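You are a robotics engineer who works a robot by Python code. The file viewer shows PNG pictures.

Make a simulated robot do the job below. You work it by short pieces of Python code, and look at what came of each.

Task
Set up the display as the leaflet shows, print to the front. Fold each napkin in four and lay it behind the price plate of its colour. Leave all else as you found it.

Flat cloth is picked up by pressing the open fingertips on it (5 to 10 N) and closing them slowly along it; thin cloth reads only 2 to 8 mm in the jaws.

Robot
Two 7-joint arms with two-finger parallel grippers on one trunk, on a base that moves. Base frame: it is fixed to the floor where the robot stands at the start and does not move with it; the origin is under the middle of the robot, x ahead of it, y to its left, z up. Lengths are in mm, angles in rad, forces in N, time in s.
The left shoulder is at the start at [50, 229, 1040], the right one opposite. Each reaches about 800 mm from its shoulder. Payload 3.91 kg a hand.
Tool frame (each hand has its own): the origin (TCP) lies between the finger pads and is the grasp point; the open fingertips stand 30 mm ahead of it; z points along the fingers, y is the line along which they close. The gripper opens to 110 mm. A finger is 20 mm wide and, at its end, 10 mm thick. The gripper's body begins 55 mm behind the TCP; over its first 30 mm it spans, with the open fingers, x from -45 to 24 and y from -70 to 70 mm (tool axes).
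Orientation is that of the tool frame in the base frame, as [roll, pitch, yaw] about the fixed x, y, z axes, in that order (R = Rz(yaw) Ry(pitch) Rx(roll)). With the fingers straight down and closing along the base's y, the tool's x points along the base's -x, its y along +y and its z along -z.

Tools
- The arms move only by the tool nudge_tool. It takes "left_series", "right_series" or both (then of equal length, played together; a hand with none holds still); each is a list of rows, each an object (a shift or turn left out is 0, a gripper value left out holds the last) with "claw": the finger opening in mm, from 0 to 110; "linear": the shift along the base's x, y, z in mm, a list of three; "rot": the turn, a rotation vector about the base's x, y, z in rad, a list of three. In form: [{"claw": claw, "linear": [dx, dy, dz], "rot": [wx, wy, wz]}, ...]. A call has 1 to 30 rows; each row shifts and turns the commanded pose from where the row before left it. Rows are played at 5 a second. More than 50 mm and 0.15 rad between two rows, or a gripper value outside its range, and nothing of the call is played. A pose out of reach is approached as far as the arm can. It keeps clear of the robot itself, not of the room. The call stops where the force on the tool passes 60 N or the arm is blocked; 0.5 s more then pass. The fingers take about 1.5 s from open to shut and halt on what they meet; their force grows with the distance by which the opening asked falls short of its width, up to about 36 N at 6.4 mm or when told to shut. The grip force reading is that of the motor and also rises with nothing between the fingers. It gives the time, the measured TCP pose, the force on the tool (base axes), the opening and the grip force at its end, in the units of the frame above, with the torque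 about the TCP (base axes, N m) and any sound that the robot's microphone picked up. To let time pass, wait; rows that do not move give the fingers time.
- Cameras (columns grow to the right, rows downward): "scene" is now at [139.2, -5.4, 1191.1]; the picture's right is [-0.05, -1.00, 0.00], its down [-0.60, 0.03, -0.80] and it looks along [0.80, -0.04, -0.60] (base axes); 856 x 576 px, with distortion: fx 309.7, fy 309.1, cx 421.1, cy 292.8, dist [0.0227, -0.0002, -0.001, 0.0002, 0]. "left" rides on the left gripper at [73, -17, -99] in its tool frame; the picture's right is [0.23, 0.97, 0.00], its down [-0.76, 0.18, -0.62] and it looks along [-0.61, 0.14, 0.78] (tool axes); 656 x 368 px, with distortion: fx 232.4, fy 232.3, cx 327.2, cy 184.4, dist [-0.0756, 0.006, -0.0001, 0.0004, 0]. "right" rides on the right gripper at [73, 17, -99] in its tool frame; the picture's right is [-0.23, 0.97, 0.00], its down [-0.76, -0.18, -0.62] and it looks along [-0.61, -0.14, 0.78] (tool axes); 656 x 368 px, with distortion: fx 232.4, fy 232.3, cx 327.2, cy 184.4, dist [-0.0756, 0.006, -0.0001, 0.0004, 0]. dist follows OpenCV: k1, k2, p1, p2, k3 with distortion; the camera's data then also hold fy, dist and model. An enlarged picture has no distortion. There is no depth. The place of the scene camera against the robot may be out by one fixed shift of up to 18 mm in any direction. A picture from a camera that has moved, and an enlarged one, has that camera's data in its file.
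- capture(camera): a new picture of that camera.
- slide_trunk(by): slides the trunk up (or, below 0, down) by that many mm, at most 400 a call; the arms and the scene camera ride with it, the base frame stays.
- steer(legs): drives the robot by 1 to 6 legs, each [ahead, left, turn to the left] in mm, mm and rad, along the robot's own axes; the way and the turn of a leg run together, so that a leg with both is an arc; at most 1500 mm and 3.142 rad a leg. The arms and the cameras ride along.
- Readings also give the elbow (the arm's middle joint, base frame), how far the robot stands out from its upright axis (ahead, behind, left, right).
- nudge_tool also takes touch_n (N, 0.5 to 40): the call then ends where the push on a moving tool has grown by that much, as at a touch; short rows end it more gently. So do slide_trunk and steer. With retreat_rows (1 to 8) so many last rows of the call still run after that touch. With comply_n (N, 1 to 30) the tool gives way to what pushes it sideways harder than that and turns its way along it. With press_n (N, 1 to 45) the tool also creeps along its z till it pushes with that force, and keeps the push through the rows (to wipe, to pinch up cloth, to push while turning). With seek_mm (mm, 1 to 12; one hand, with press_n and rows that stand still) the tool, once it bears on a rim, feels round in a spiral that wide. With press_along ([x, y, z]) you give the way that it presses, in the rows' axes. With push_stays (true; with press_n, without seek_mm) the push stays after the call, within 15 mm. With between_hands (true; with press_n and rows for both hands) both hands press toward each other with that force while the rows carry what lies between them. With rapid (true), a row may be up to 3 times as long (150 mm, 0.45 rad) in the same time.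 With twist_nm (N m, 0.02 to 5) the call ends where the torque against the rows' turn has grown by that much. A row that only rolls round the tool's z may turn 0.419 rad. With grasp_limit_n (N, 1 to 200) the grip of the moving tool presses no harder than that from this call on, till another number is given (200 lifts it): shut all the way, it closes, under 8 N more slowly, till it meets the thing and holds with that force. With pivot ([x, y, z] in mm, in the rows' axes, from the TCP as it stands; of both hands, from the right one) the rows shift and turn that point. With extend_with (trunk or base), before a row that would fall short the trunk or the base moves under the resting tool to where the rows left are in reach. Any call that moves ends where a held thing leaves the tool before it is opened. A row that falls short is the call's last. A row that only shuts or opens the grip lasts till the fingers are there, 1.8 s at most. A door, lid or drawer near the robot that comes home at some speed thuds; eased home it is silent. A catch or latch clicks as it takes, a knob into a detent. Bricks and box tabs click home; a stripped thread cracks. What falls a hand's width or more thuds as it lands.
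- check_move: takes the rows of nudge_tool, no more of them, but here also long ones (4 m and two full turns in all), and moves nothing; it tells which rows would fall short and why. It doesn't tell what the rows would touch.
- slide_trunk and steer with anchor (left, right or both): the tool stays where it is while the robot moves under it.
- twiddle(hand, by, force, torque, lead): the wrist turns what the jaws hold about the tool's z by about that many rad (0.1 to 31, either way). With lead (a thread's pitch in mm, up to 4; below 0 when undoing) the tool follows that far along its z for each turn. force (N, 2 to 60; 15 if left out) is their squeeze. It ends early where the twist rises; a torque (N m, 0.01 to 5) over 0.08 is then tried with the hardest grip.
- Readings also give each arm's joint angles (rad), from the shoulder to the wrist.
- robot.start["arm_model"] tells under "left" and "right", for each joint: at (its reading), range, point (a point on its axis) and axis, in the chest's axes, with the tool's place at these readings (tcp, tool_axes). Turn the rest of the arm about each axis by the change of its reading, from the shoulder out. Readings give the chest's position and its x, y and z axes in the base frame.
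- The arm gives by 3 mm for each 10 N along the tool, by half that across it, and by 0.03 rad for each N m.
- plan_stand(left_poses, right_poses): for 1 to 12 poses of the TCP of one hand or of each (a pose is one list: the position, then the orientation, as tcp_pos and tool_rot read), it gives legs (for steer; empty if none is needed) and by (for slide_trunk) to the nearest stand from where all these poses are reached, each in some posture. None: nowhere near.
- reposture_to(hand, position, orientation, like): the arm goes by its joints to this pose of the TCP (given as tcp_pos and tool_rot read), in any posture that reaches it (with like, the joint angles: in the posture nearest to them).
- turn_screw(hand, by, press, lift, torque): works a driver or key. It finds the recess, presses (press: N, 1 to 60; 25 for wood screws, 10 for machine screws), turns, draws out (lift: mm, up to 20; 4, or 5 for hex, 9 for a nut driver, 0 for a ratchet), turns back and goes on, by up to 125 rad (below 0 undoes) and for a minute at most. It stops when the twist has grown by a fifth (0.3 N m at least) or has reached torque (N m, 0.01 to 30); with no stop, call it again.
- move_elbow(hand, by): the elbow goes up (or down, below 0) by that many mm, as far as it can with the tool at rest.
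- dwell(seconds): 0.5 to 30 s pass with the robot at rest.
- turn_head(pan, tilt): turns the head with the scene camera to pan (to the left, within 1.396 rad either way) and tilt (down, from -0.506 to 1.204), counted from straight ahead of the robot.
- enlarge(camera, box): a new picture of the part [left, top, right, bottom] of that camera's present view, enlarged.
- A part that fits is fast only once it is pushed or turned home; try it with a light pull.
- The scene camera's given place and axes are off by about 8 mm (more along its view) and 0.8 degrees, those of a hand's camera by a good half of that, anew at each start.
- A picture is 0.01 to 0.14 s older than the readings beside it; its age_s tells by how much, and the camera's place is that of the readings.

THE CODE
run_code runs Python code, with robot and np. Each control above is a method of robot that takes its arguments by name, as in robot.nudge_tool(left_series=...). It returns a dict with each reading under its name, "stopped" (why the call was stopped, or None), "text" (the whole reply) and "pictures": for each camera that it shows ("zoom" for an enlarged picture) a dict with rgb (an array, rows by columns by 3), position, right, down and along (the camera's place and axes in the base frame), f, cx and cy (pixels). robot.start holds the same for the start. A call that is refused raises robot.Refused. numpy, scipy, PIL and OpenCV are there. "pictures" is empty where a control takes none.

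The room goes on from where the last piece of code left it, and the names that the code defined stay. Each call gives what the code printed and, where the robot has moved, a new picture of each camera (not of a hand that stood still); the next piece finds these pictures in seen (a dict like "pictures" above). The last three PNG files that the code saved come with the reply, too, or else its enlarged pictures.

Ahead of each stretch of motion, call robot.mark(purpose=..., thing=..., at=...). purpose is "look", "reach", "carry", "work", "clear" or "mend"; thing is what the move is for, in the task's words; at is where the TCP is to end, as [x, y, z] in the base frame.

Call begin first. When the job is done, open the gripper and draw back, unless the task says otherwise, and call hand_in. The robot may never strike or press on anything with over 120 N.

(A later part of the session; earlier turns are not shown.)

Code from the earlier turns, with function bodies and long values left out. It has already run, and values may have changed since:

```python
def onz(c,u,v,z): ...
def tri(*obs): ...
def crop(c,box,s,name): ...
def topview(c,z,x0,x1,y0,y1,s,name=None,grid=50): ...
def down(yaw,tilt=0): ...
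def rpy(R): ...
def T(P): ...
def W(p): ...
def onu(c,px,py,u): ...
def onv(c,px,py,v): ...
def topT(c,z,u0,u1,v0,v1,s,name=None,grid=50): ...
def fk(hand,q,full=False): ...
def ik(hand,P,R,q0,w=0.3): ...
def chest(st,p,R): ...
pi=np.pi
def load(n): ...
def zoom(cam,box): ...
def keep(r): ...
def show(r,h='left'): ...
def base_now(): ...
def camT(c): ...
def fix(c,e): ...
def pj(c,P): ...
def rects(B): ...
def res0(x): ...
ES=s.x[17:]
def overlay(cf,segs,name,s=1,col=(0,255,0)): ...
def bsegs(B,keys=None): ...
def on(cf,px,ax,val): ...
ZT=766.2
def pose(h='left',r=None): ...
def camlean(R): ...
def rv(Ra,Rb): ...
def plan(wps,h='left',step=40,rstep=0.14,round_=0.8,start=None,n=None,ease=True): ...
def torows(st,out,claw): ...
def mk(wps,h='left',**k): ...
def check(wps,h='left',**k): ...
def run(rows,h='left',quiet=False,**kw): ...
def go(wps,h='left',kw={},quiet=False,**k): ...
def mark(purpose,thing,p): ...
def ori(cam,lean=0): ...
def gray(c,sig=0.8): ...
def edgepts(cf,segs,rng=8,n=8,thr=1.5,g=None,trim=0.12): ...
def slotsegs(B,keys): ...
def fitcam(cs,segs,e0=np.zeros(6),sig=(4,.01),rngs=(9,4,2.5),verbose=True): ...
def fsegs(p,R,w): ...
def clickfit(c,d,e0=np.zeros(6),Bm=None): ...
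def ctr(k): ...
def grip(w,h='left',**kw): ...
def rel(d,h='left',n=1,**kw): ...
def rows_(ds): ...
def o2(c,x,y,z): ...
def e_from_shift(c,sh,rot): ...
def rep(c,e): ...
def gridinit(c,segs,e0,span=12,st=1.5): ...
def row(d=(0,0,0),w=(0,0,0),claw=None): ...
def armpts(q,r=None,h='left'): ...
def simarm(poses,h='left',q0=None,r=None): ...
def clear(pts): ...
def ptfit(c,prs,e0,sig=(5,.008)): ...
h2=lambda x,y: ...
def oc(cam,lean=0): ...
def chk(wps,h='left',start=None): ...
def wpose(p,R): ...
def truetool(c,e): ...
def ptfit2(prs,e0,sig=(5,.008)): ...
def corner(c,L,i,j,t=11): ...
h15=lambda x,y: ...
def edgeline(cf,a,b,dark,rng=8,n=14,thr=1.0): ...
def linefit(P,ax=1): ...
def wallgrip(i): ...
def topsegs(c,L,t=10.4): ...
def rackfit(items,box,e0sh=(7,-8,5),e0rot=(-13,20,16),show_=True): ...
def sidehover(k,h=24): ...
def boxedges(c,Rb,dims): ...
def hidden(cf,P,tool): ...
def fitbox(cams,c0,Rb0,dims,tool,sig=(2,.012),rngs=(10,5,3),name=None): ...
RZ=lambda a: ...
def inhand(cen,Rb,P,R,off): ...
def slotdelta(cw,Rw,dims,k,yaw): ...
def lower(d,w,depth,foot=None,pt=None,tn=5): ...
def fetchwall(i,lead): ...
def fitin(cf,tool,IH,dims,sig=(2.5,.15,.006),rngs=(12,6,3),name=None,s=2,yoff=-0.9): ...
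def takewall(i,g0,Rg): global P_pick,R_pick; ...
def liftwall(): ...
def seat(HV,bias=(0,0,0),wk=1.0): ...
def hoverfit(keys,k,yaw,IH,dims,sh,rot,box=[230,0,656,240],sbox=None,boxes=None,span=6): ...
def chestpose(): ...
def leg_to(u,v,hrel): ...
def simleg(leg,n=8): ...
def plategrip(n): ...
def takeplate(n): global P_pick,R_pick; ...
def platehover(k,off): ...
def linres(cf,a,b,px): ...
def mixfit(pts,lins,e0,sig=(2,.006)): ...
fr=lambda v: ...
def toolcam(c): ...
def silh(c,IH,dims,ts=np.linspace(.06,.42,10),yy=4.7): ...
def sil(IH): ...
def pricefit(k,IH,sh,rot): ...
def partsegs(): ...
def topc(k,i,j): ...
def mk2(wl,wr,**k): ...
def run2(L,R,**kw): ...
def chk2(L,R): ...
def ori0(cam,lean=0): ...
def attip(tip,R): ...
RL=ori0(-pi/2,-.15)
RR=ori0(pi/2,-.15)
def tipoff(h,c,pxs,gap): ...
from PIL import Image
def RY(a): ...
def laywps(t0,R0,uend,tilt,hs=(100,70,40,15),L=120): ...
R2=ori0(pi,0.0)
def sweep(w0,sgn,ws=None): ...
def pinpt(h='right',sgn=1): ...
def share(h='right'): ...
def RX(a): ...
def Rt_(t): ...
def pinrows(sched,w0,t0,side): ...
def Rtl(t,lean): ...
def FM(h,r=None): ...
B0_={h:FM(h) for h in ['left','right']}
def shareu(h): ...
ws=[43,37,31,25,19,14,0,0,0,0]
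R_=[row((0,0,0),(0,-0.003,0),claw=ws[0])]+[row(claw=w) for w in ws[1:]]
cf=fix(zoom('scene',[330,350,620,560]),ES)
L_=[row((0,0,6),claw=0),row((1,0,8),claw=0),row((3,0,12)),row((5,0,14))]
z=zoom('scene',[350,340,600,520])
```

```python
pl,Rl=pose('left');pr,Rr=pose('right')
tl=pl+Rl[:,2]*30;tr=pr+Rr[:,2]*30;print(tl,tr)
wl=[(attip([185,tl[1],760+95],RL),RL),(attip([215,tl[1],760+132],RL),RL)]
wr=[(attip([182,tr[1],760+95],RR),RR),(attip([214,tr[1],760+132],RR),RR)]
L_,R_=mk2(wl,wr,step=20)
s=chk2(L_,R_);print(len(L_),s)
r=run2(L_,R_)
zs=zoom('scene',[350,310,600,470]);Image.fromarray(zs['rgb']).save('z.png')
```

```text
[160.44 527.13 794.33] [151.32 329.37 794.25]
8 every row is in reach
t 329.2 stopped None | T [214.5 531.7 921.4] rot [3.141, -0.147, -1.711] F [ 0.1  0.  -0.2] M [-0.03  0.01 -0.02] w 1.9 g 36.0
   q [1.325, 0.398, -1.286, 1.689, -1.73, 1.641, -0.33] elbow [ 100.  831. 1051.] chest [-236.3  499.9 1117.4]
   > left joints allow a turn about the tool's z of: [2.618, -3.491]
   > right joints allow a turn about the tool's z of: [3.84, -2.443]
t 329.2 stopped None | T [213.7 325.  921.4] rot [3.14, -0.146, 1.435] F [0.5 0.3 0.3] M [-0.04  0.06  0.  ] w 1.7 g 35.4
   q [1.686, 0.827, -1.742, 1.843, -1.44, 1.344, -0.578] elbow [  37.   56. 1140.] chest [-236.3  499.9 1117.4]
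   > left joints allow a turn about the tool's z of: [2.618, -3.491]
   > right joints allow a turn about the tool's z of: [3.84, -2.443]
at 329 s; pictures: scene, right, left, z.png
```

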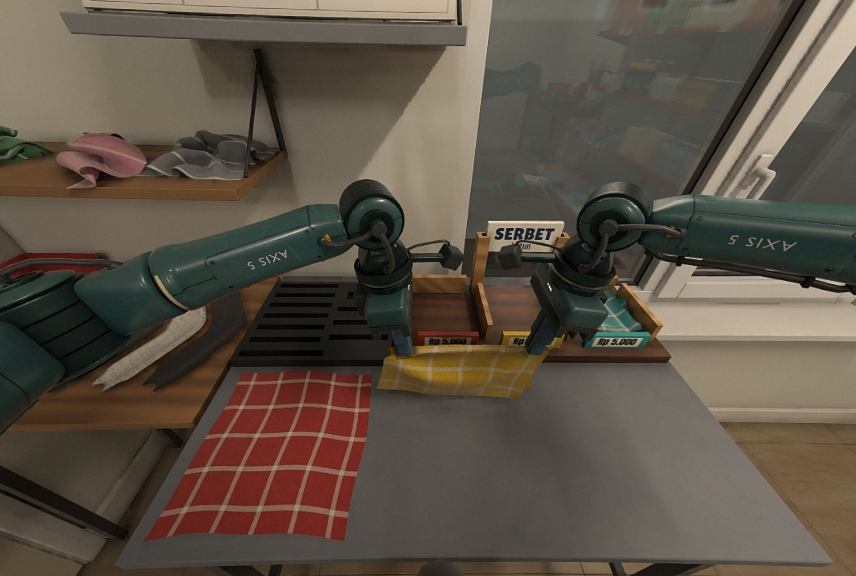

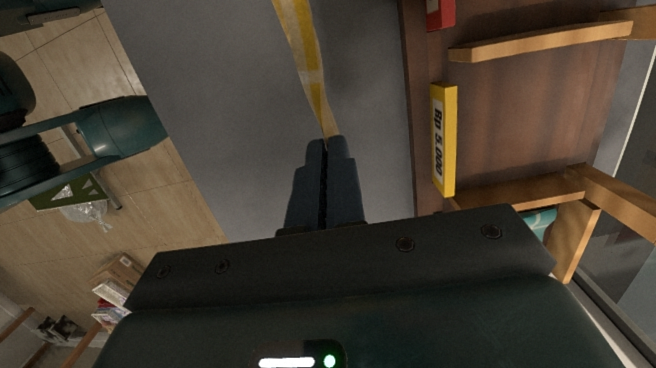

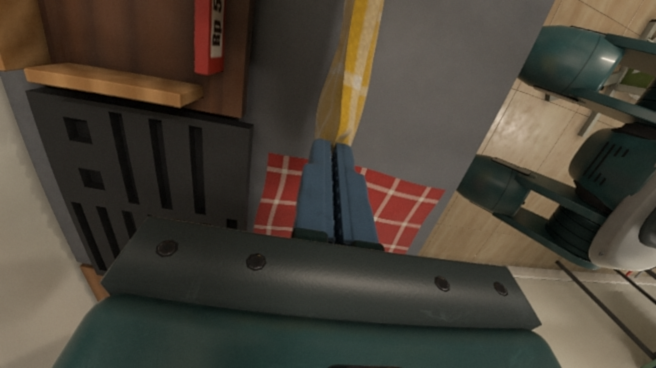

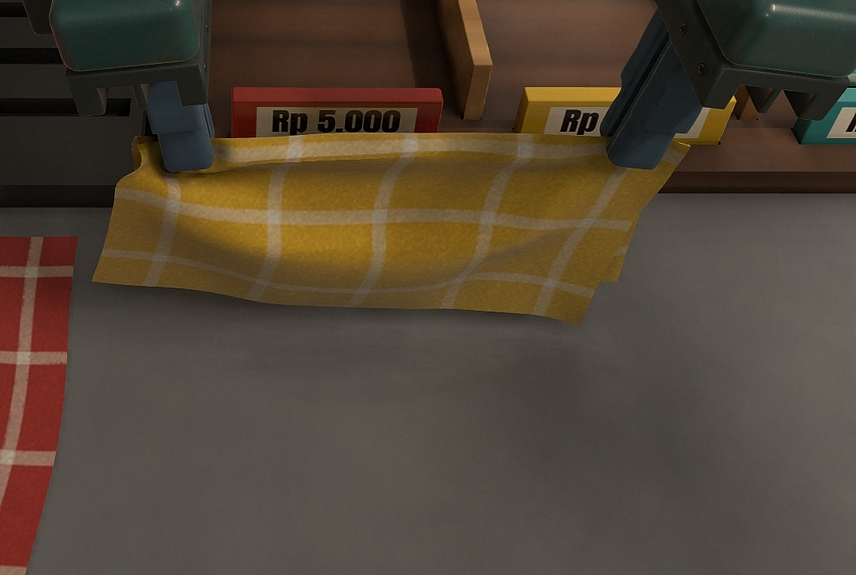

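```python
def lay1(t0,R0,dv=0):
    w=[]
    for u,h,t in [(236,114,0),(226,97,0),(190,88,.08),(155,68,.2),(120,42,.33),(92,16,.45)]:
        R=RY(-t)@R0;w.append((attip([u,t0[1]+dv,760+h],R),R))
    return w
wl=lay1(tl,RL);wr=lay1(tr,RR)
L_,R_=mk2(wl,wr,step=16)
s=chk2(L_,R_);print(len(L_),s)
if s.startswith('every'):
    r=run2(L_,R_)
    cf=fix(zoom('scene',[330,350,620,560]),ES)
    topview(cf,ZT+2,0,320,280,620,3,'top.png',grid=50)
```

```text
16 every row is in reach
t 334.0 stopped None | T [ 78.9 531.5 802.1] rot [-2.691, -0.14, -1.778] F [0.  0.7 0.3] M [-0.1   0.04 -0.06] w 1.9 g 36.6
   q [1.025, 0.487, -1.688, 2.286, -2.646, 1.56, 0.197] elbow [ 55. 856. 970.] chest [-236.3  499.8 1119.4]
   > left joints allow a turn about the tool's z of: [4.363, -3.142]
   > right joints allow a turn about the tool's z of: [4.014, -3.491]
t 334.0 stopped None | T [ 79.9 325.2 802.1] rot [2.69, -0.138, 1.496] F [0.7 0.1 0.6] M [-0.01  0.15  0.03] w 1.7 g 35.5
   q [1.286, 1.047, -1.991, 2.473, -2.684, 1.164, 0.11] elbow [ -25.   12. 1064.] chest [-236.3  499.8 1119.4]
   > left joints allow a turn about the tool's z of: [4.363, -3.142]
   > right joints allow a turn about the tool's z of: [4.014, -3.491]
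at 334 s; pictures: scene, right, left, top.png
```

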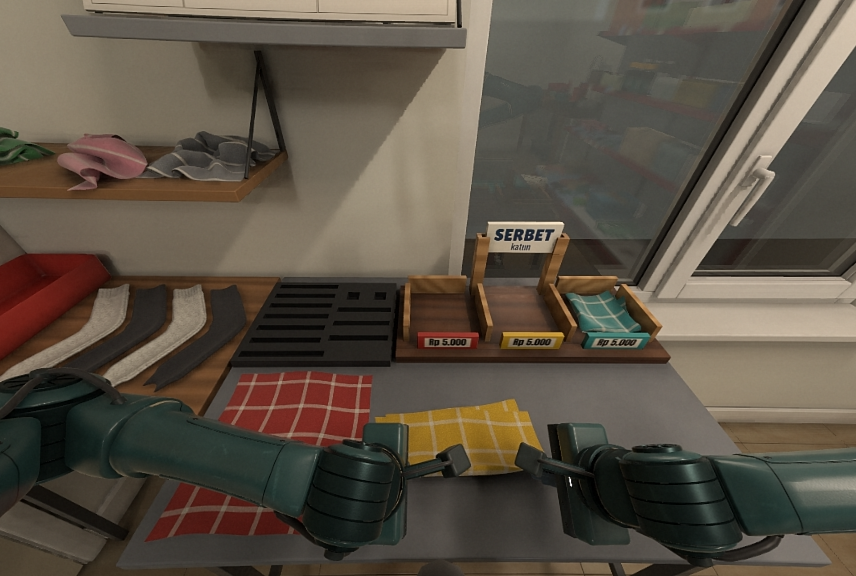

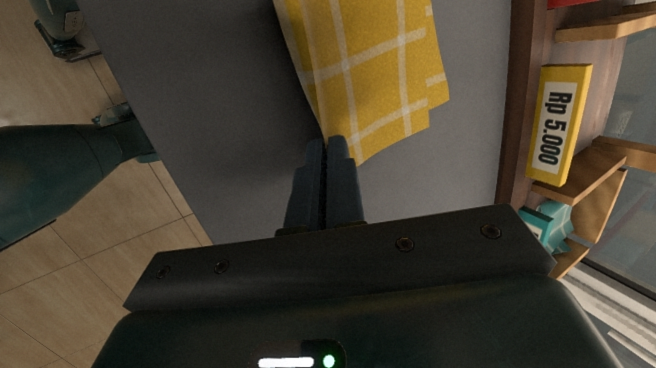

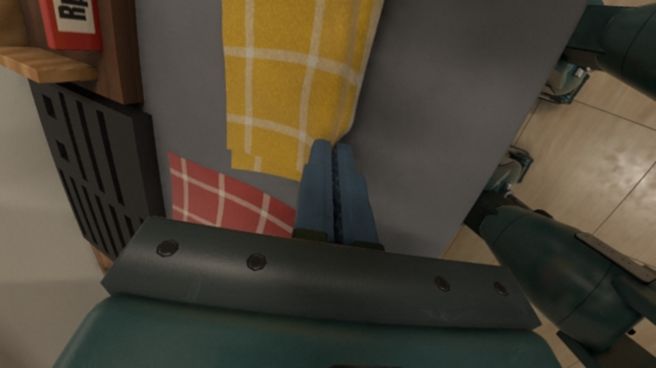

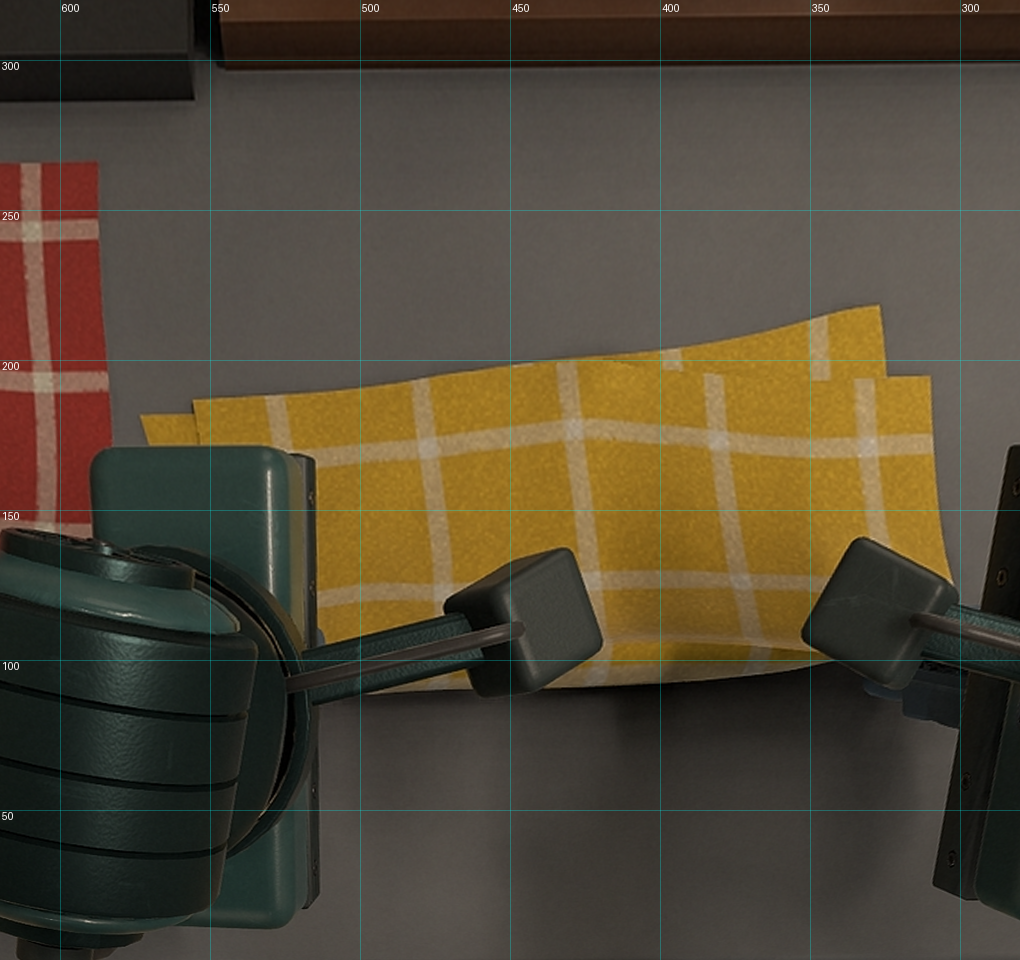

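```python
pl,Rl=pose('left');pr,Rr=pose('right')
tl=pl+Rl[:,2]*30;tr=pr+Rr[:,2]*30
Rl1=RY(-.28)@RL;Rr1=RY(-.28)@RR
Rk=ori0(pi*.75,0)
wl=[(attip(tl+[-15,0,16],Rl1),Rl1),(attip([100,570,760+80],RL),RL),(attip([150,760,760+100],RL),RL)]
wr=[(attip(tr+[-15,0,16],Rr1),Rr1),(attip([100,329,760+62],ori0(pi/2+.2,-.05)),ori0(pi/2+.2,-.05)),(attip([172,329,760+42],Rk),Rk)]
L_,R_=mk2(wl,wr,step=32)
for i,x in enumerate(L_): x['claw']=26. if i<5 else 50.
for i,x in enumerate(R_): x['claw']=26. if i<7 else 0.
L_=[row(claw=26)]+L_;R_=[row(claw=26)]+R_
s=chk2(L_,R_);print(len(L_),s)
if s.startswith('every'):
    mark('reach','yellow napkin, top layer at the right rear corner',wr[-1][0])
    r=run2(L_,R_)
    zs=zoom('scene',[330,350,620,560]);cf=fix(zs,ES)
    topview(cf,ZT+2,0,320,280,620,3,'top.png',grid=50)
    zs=zoom('scene',[360,380,580,510]);Image.fromarray(zs['rgb']).save('z.png')
```

```text
13 every row is in reach
t 337.9 stopped None | T [150.1 765.  890. ] rot [-3.141, -0.148, -1.709] F [0.1 0.2 0. ] M [-0.04  0.01  0.  ] w 50.0 g 0.1
   q [1.148, 1.18, -1.22, 2.075, -1.632, 1.496, -0.71] elbow [ -60. 1008. 1070.] chest [-236.3  499.9 1119. ]
   > left joints allow a turn about the tool's z of: [2.269, -3.665]
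   > right joints allow a turn about the tool's z of: [4.189, -1.745]
t 337.9 stopped None | T [172.2 328.5 832.1] rot [3.141, -0.002, 2.222] F [0.6 0.3 0.3] M [-0.04  0.09  0.  ] w 0.0 g 28.0
   q [1.592, 0.763, -1.918, 1.95, -1.681, 1.255, -1.159] elbow [  51.   70. 1117.] chest [-236.3  499.9 1119. ]
   > left joints allow a turn about the tool's z of: [2.269, -3.665]
   > right joints allow a turn about the tool's z of: [4.189, -1.745]
at 338 s; pictures: scene, right, left, top.png, z.png
```

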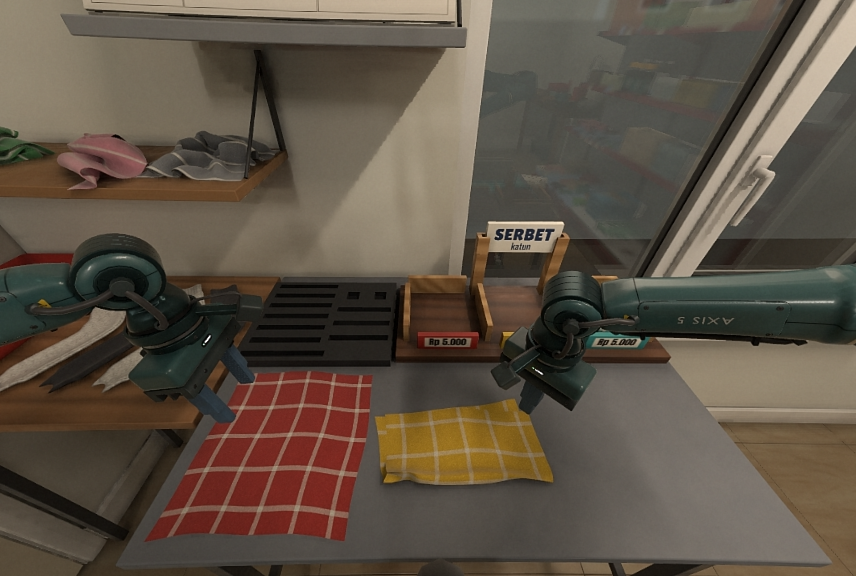

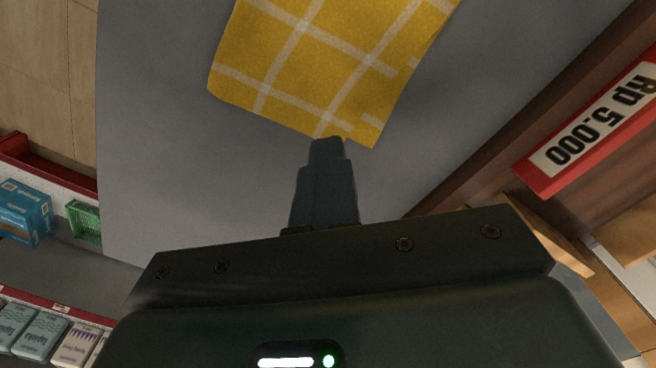

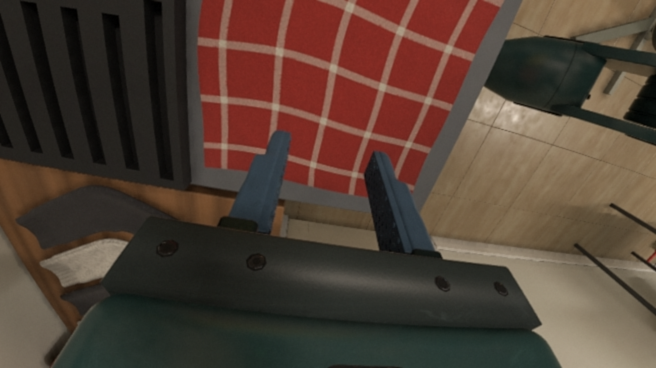

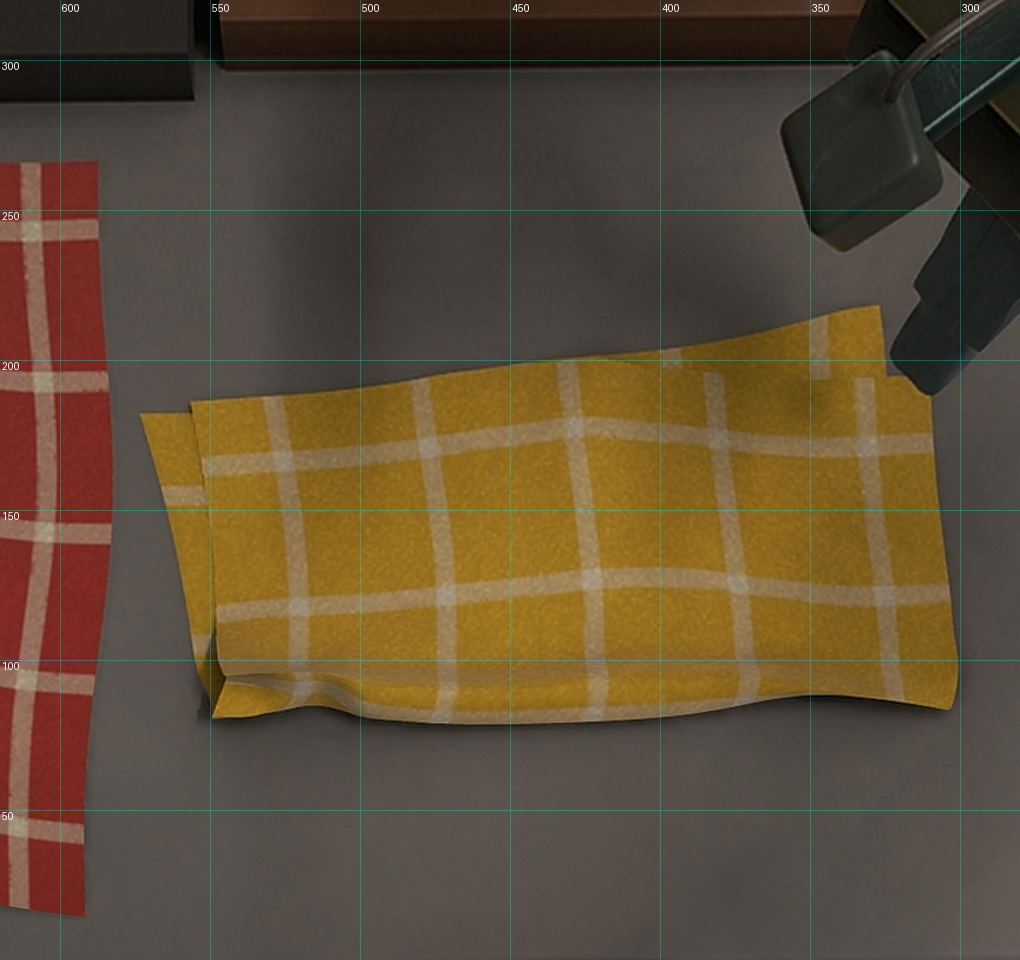

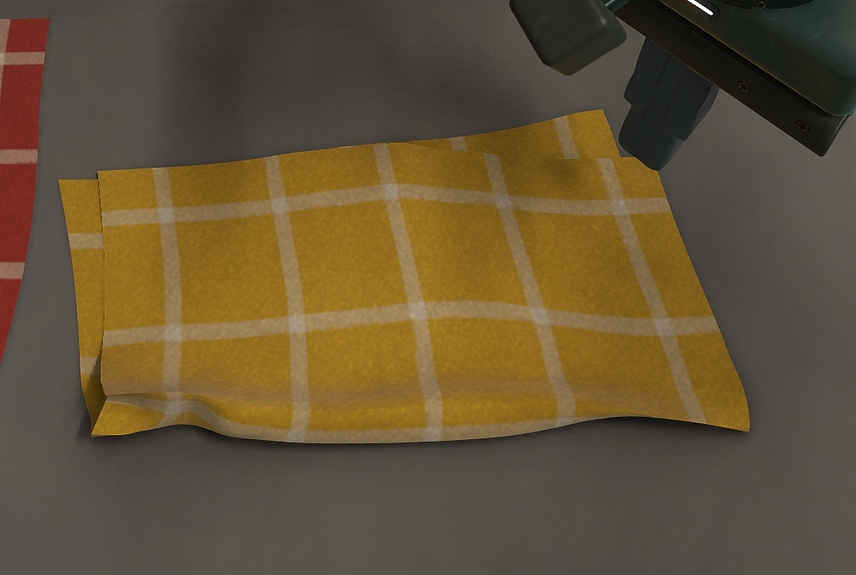

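```python
mark('work','yellow napkin, square the first fold',attip([195,346,759],Rk))
r=go([(attip([173,331,758+6],Rk),Rk)],'right',step=16,quiet=True)
r=run([row(claw=0)]*4+[row((3.7,2.5,0))]*6+[row()],'right',press_n=4)
zs=zoom('scene',[330,350,620,560]);cf=fix(zs,ES)
topview(cf,ZT+2,0,320,280,620,3,'top.png',grid=50)
```

```text
t 341.4 stopped None | T [194.7 346.3 788.2] rot [-3.138, -0.002, 2.222] F [-0.7 -0.9  3.4] M [-0.07  0.05 -0.01] w 0.0 g 28.2
   q [1.492, 0.651, -1.925, 1.785, -1.724, 1.196, -1.183] elbow [  70.   97. 1092.] chest [-236.4  500.  1119. ]
   > right joints allow a turn about the tool's z of: [4.189, -1.745]
at 341 s; pictures: scene, right, top.png
```

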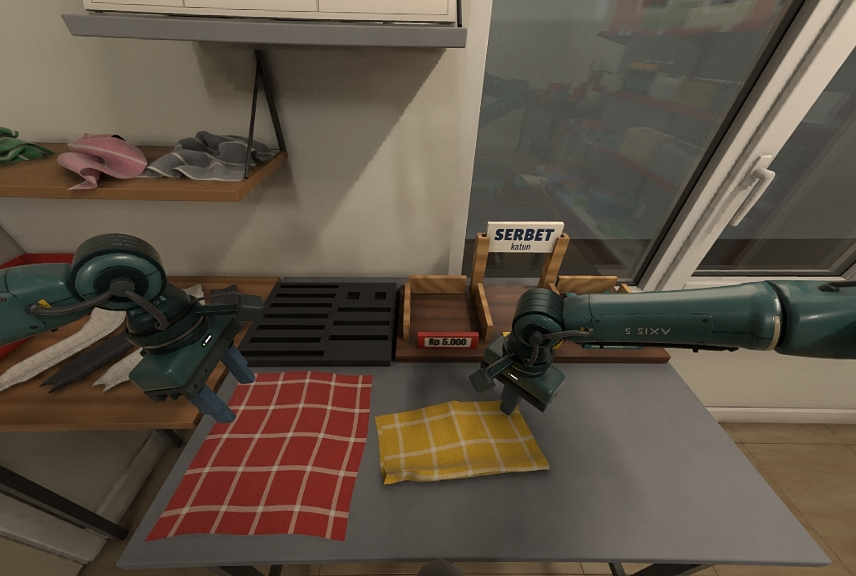

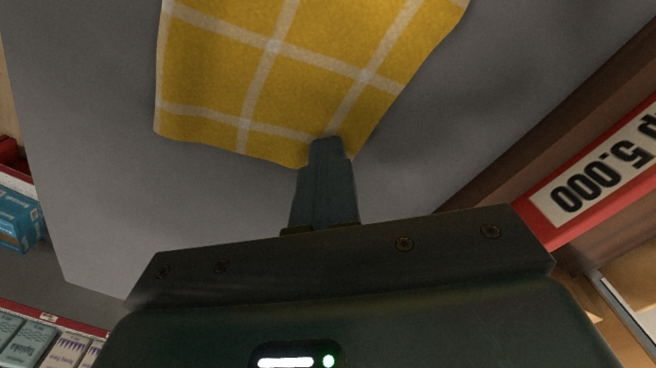

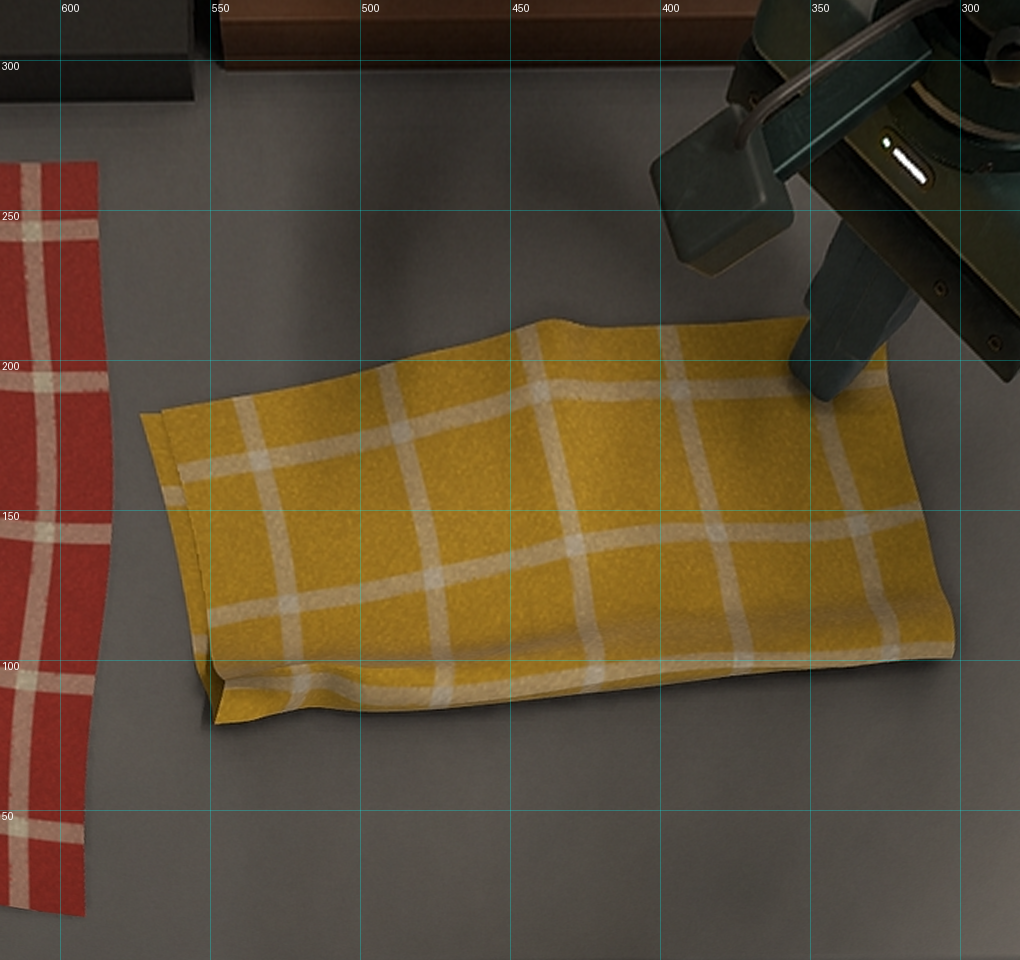

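```python
def RH(psi,t,lean=0): return RZ(psi)@RX(t)@RY(-lean)@R2
def pinrows(sched,w0,t0,side,psi=0):
    def tcp(w,t):
        R=RX(t);y=R@np.array([0,1.,0]);zz=R@np.array([0,0,-1.])
        return -side*y*w/2-zz*30
    rows=[];w,t=w0,t0;Z_=RZ(psi)
    for w1,t1,*c in sched:
        rows.append(row(Z_@(tcp(w1,t1)-tcp(w,t)),Z_@np.array([t1-t,0,0]),claw=c[0] if c else w1));w,t=w1,t1
    return rows
def sharev(psi,h='right'):
    F,M=FM(h);F=RZ(-psi)@(F-B0_[h][0]);M=RZ(-psi)@(M-B0_[h][1]);return round(float((M[0]-0.03*F[1])/F[2]*1000),1)
psi=0.22;nn=np.array([-np.sin(psi),np.cos(psi),0]);ee=np.array([np.cos(psi),np.sin(psi),0])
E_=np.array([129.5,563.0,758.]);Rs_=RH(psi,-.026)
tipc=E_-26*nn
p,R=pose('right')
wp=[(p+[0,4,28],None),(attip(tipc+[5,-40,42],Rs_),Rs_),(attip(tipc+[0,0,15],Rs_),Rs_)]
rows=mk(wp,'right',step=32)
for i,x in enumerate(rows):
    if i>=2: x['claw']=56.
s=chk2([row()]*len(rows),rows);print(len(rows),s)
if s.startswith('every'):
    mark('reach','yellow napkin, left end of the strip',attip(tipc,Rs_))
    r=run(rows,'right')
    print(pinpt())
    c=fix(robot.capture(camera='right')['pictures']['right'],np.zeros(6))
    topview(c,759,50,240,430,640,4,'top_right.png',grid=10)
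```

```text
12 every row is in reach
t 344.2 stopped None | T [135.9 538.4 800.5] rot [-3.115, 0.002, -3.061] F [ 0.5 -0.2  0.2] M [0.04 0.08 0.01] w 55.9 g 0.1
   q [1.484, 0.101, -1.888, 1.667, -1.7, 1.281, -1.759] elbow [ 122.  258. 1086.] chest [-236.3  499.9 1119.1]
   > right joints allow a turn about the tool's z of: [5.061, -1.222]
(array([142.2 , 510.38, 771.25]), array([130.16, 564.95, 769.77]), 0.0266)
at 344 s; pictures: scene, right, top_right.png
```

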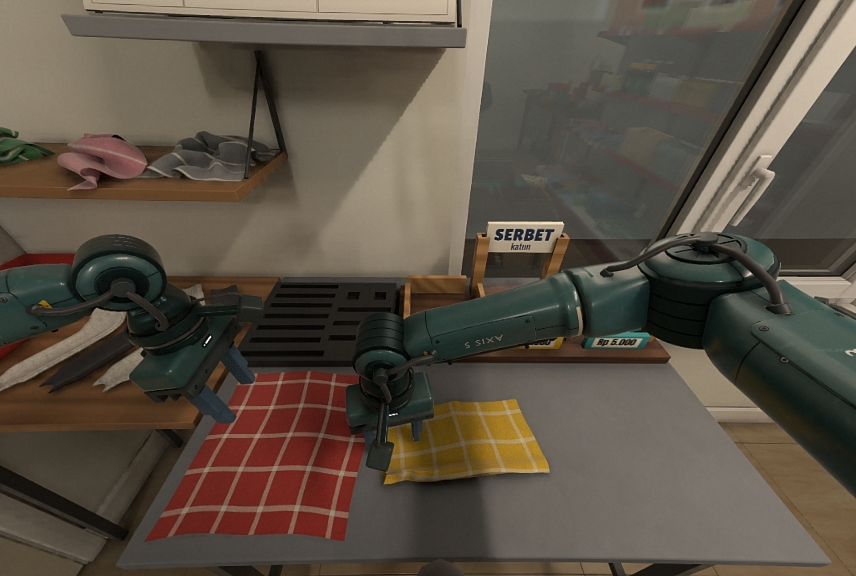

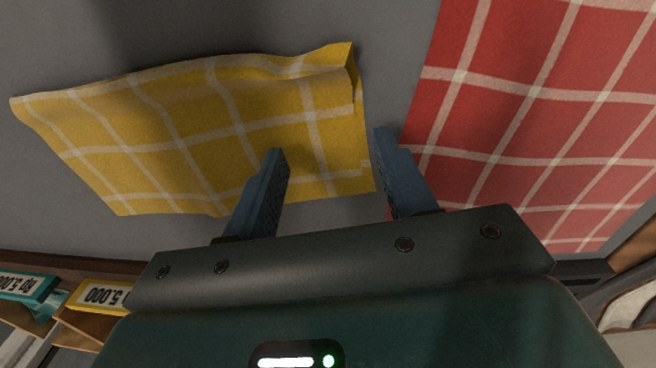

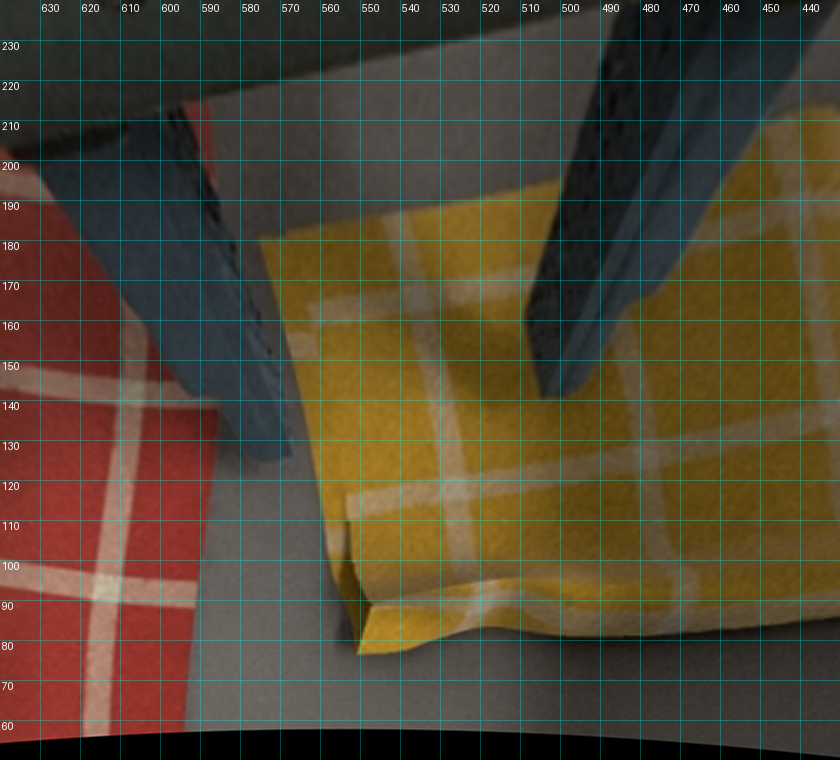

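```python
B0_['right']=FM('right')
r=run([row((0,0,-5)),row((0,0,-4))],'right',quiet=True)
r=run([row()]*5,'right',press_n=8)
print(pinpt(),sharev(psi))
```

```text
t 346.1 stopped None | T [135.5 538.4 787.3] rot [-3.115, 0.002, -3.061] F [-0.1 -1.7  8.6] M [-0.06  0.14  0.01] w 55.9 g 0.0
   q [1.459, 0.094, -1.908, 1.644, -1.721, 1.262, -1.763] elbow [ 122.  261. 1078.] chest [-236.5  499.5 1119.7]
   > right joints allow a turn about the tool's z of: [5.236, -1.222]
(array([141.7 , 510.31, 758.05]), array([129.66, 564.88, 756.57]), 0.0266) -5.1
at 346 s; pictures: scene, right
```

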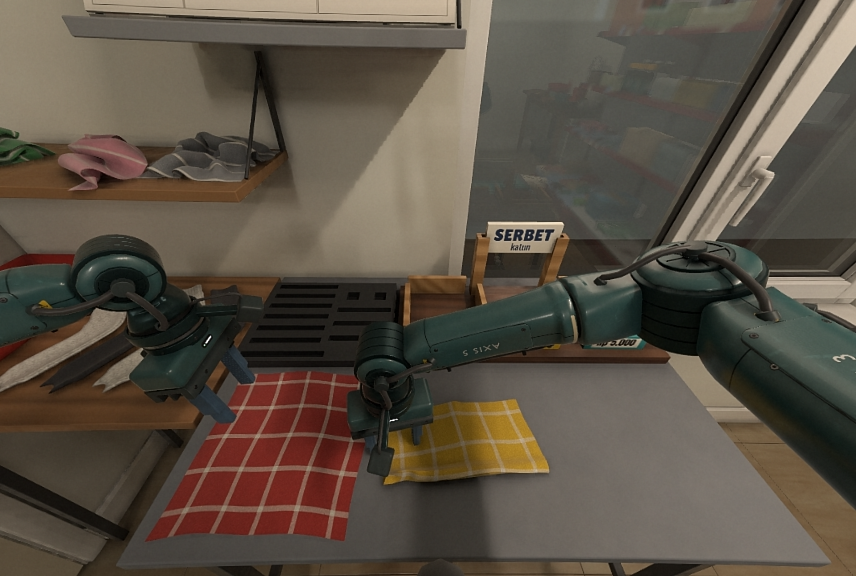

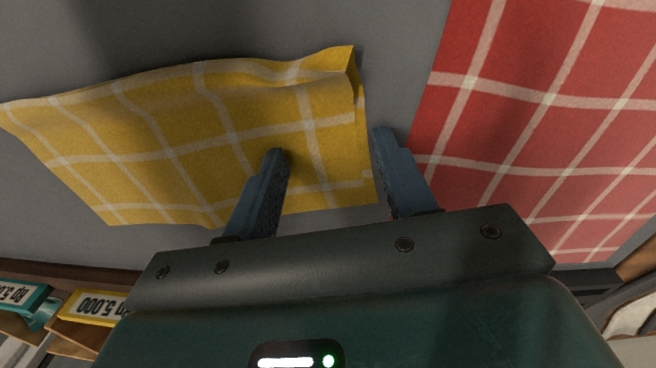

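```python
rows=[row(-1.5*nn)]+pinrows([(51,-.031),(46,-.035),(41,-.038),(36,-.042),(31,-.047)],56,-.026,-1,psi)
r=run(rows,'right',press_n=8)
print(pinpt(),sharev(psi))
z=zoom('right',[240,20,460,220]);Image.fromarray(z['rgb']).save('z2.png')
```

```text
t 347.7 stopped None | T [138.4 528.1 787.6] rot [-3.103, 0.0, -3.059] F [-1.   2.7  6.4] M [-0.03  0.12 -0.03] w 29.6 g 0.1
   q [1.466, 0.119, -1.915, 1.662, -1.721, 1.265, -1.772] elbow [ 122.  253. 1081.] chest [-236.6  499.9 1119.6]
   > right joints allow a turn about the tool's z of: [5.236, -1.222]
(array([141.85, 512.5 , 758.19]), array([135.42, 541.37, 757.05]), 0.0386) -24.4
at 348 s; pictures: scene, right, z2.png
```

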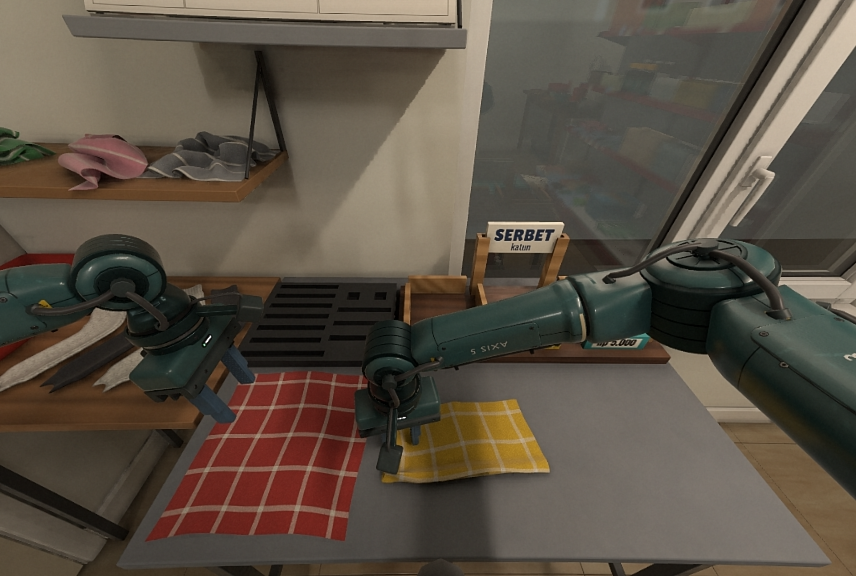

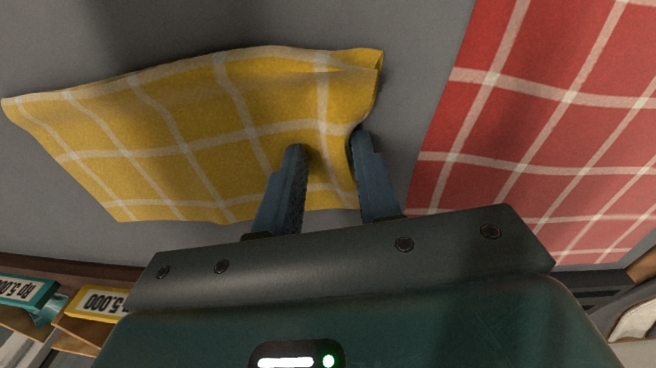

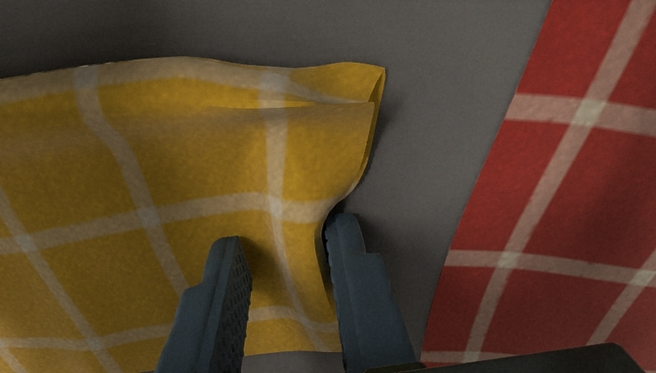

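```python
rows=pinrows([(24,-.06),(19,-.073),(14,-.09),(4,-.12,0)],30,-.045,-1,psi)
r=run(rows+[row(claw=0)]*2,'right',press_n=8)
print(pinpt(),sharev(psi))
z=zoom('right',[240,20,460,220]);Image.fromarray(z['rgb']).save('z2.png')
root0=np.r_[(pinpt()[0][:2]+pinpt()[1][:2])/2,758.]
root1=np.array([153.5,371.,758.])
mark('work','yellow napkin, second fold',attip(root1+[0,0,17],RH(psi,.5)))
dd=root1-root0;Ld=np.linalg.norm(dd);dd/=Ld;print(root0,Ld)
rows=[row((0,0,8)),row(dd*2+[0,0,12]),row(dd*5+[0,0,14]),row(dd*5+[0,0,10])]
r=run(rows,'right')
z=zoom('right',[220,20,460,230]);Image.fromarray(z['rgb']).save('z3.png')
z=zoom('scene',[360,380,580,510]);Image.fromarray(z['rgb']).save('z.png')
```

```text
t 349.1 stopped None | T [140.  518.1 787.8] rot [-3.035, 0.007, -3.056] F [-0.7  5.3  6.9] M [ 0.19  0.16 -0.05] w 4.0 g 6.9
   q [1.485, 0.103, -1.936, 1.662, -1.726, 1.311, -1.758] elbow [ 122.  257. 1086.] chest [-236.5  500.1 1119.6]
   > right joints allow a turn about the tool's z of: [5.061, -1.222]
(array([141.3 , 513.08, 758.18]), array([140.42, 516.96, 757.76]), 0.1066) -1.1
[140.86 515.02 758.  ] 144.57361446681753
t 350.3 stopped None | T [141.7 503.  828.5] rot [-3.026, 0.007, -3.058] F [ 0.4 -0.   0.1] M [ 0.02  0.04 -0.01] w 3.1 g 4.1
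   q [1.564, 0.164, -1.888, 1.747, -1.667, 1.37, -1.759] elbow [ 123.  239. 1111.] chest [-236.   499.7 1119.6]
   > right joints allow a turn about the tool's z of: [4.887, -1.222]
at 350 s; pictures: scene, right, z2.png, z3.png, z.png
```

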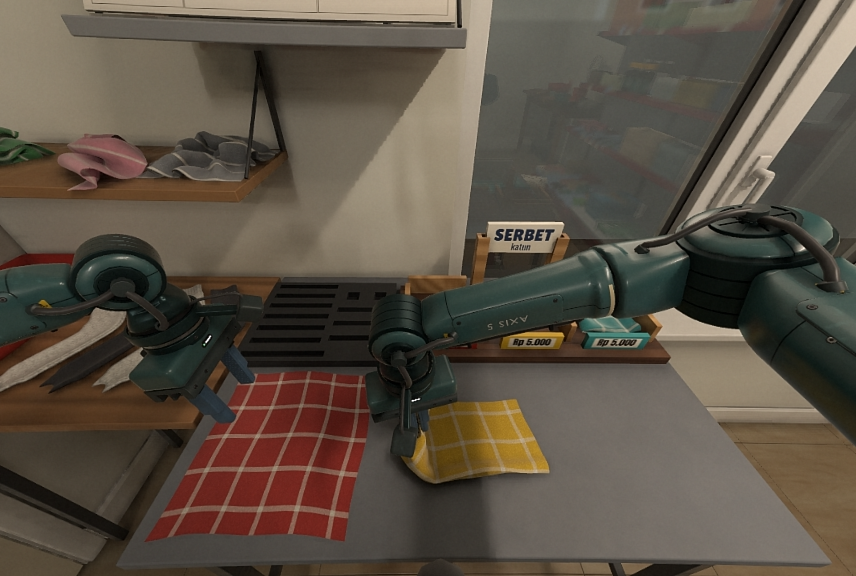

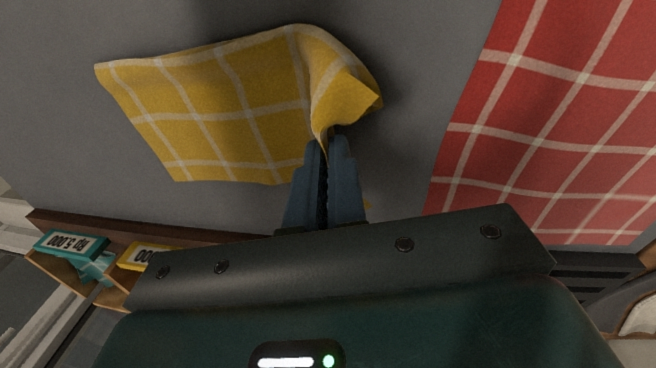

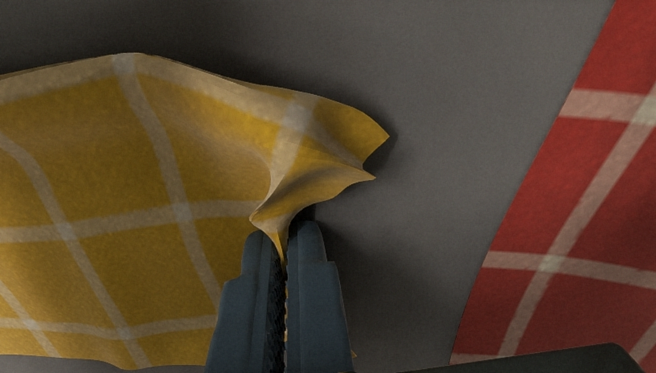

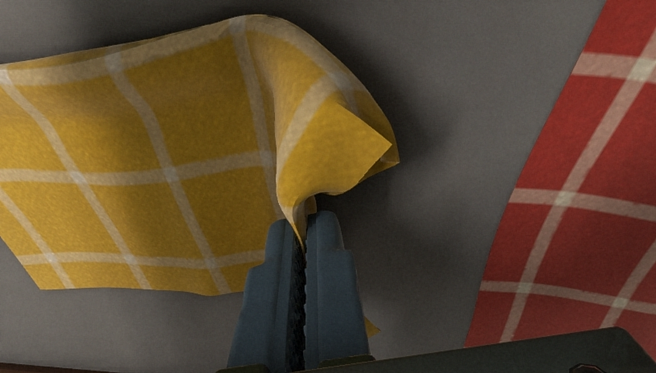

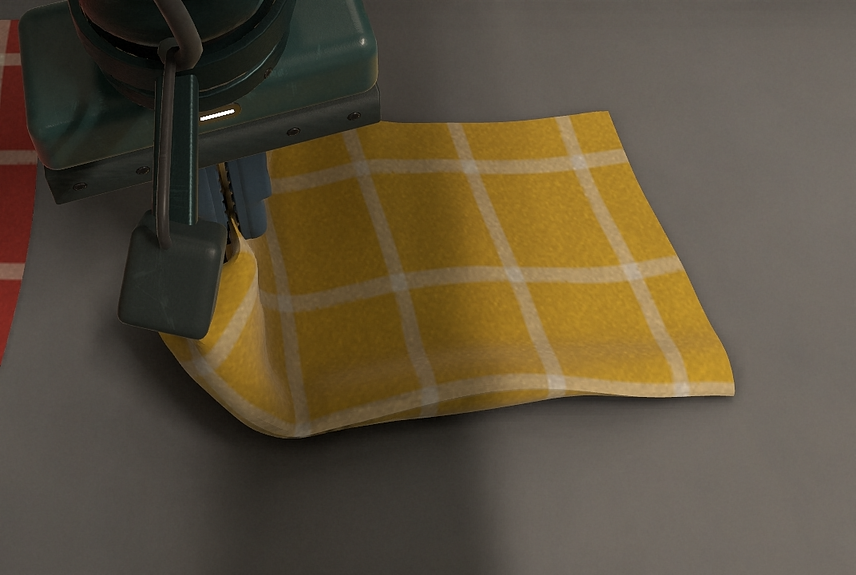

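```python
root1=np.array([155.,362.,758.])
def arc(r0,r1,psi):
    d=r1-r0;rad=np.linalg.norm(d)/2;w=[]
    for f,h,t in [(.26,1.0,0),(.5,1.17,.15),(.76,1.03,.35),(.93,.66,.5)]:
        R=RH(psi,t);w.append((attip(r0+d*f+[0,0,h*rad],R),R))
    return w
wp=arc(root0,root1,psi)
rows=mk(wp,'right',step=18)
for x in rows: x['claw']=0.
s=chk2([row()]*len(rows),rows);print(len(rows),s)
if s.startswith('every'):
    r=run(rows,'right')
    z=zoom('right',[200,10,440,230]);Image.fromarray(z['rgb']).save('z3.png')
    zs=zoom('scene',[420,370,620,500]);Image.fromarray(zs['rgb']).save('z.png')
    topview(fix(zs,ES),ZT+2,50,250,280,480,4,'top.png',grid=10)
```

```text
12 every row is in reach
t 353.3 stopped None | T [157.5 358.  834.4] rot [2.648, -0.007, -3.058] F [ 0.5 -0.2  0.5] M [-0.02  0.06  0.04] w 3.1 g 3.6
   q [1.37, 0.934, -1.71, 1.918, -1.382, 1.007, -2.505] elbow [  10.   34. 1077.] chest [-236.   499.7 1119.6]
   > right joints allow a turn about the tool's z of: [5.76, -0.524]
at 353 s; pictures: scene, right, z3.png, z.png, top.png
```

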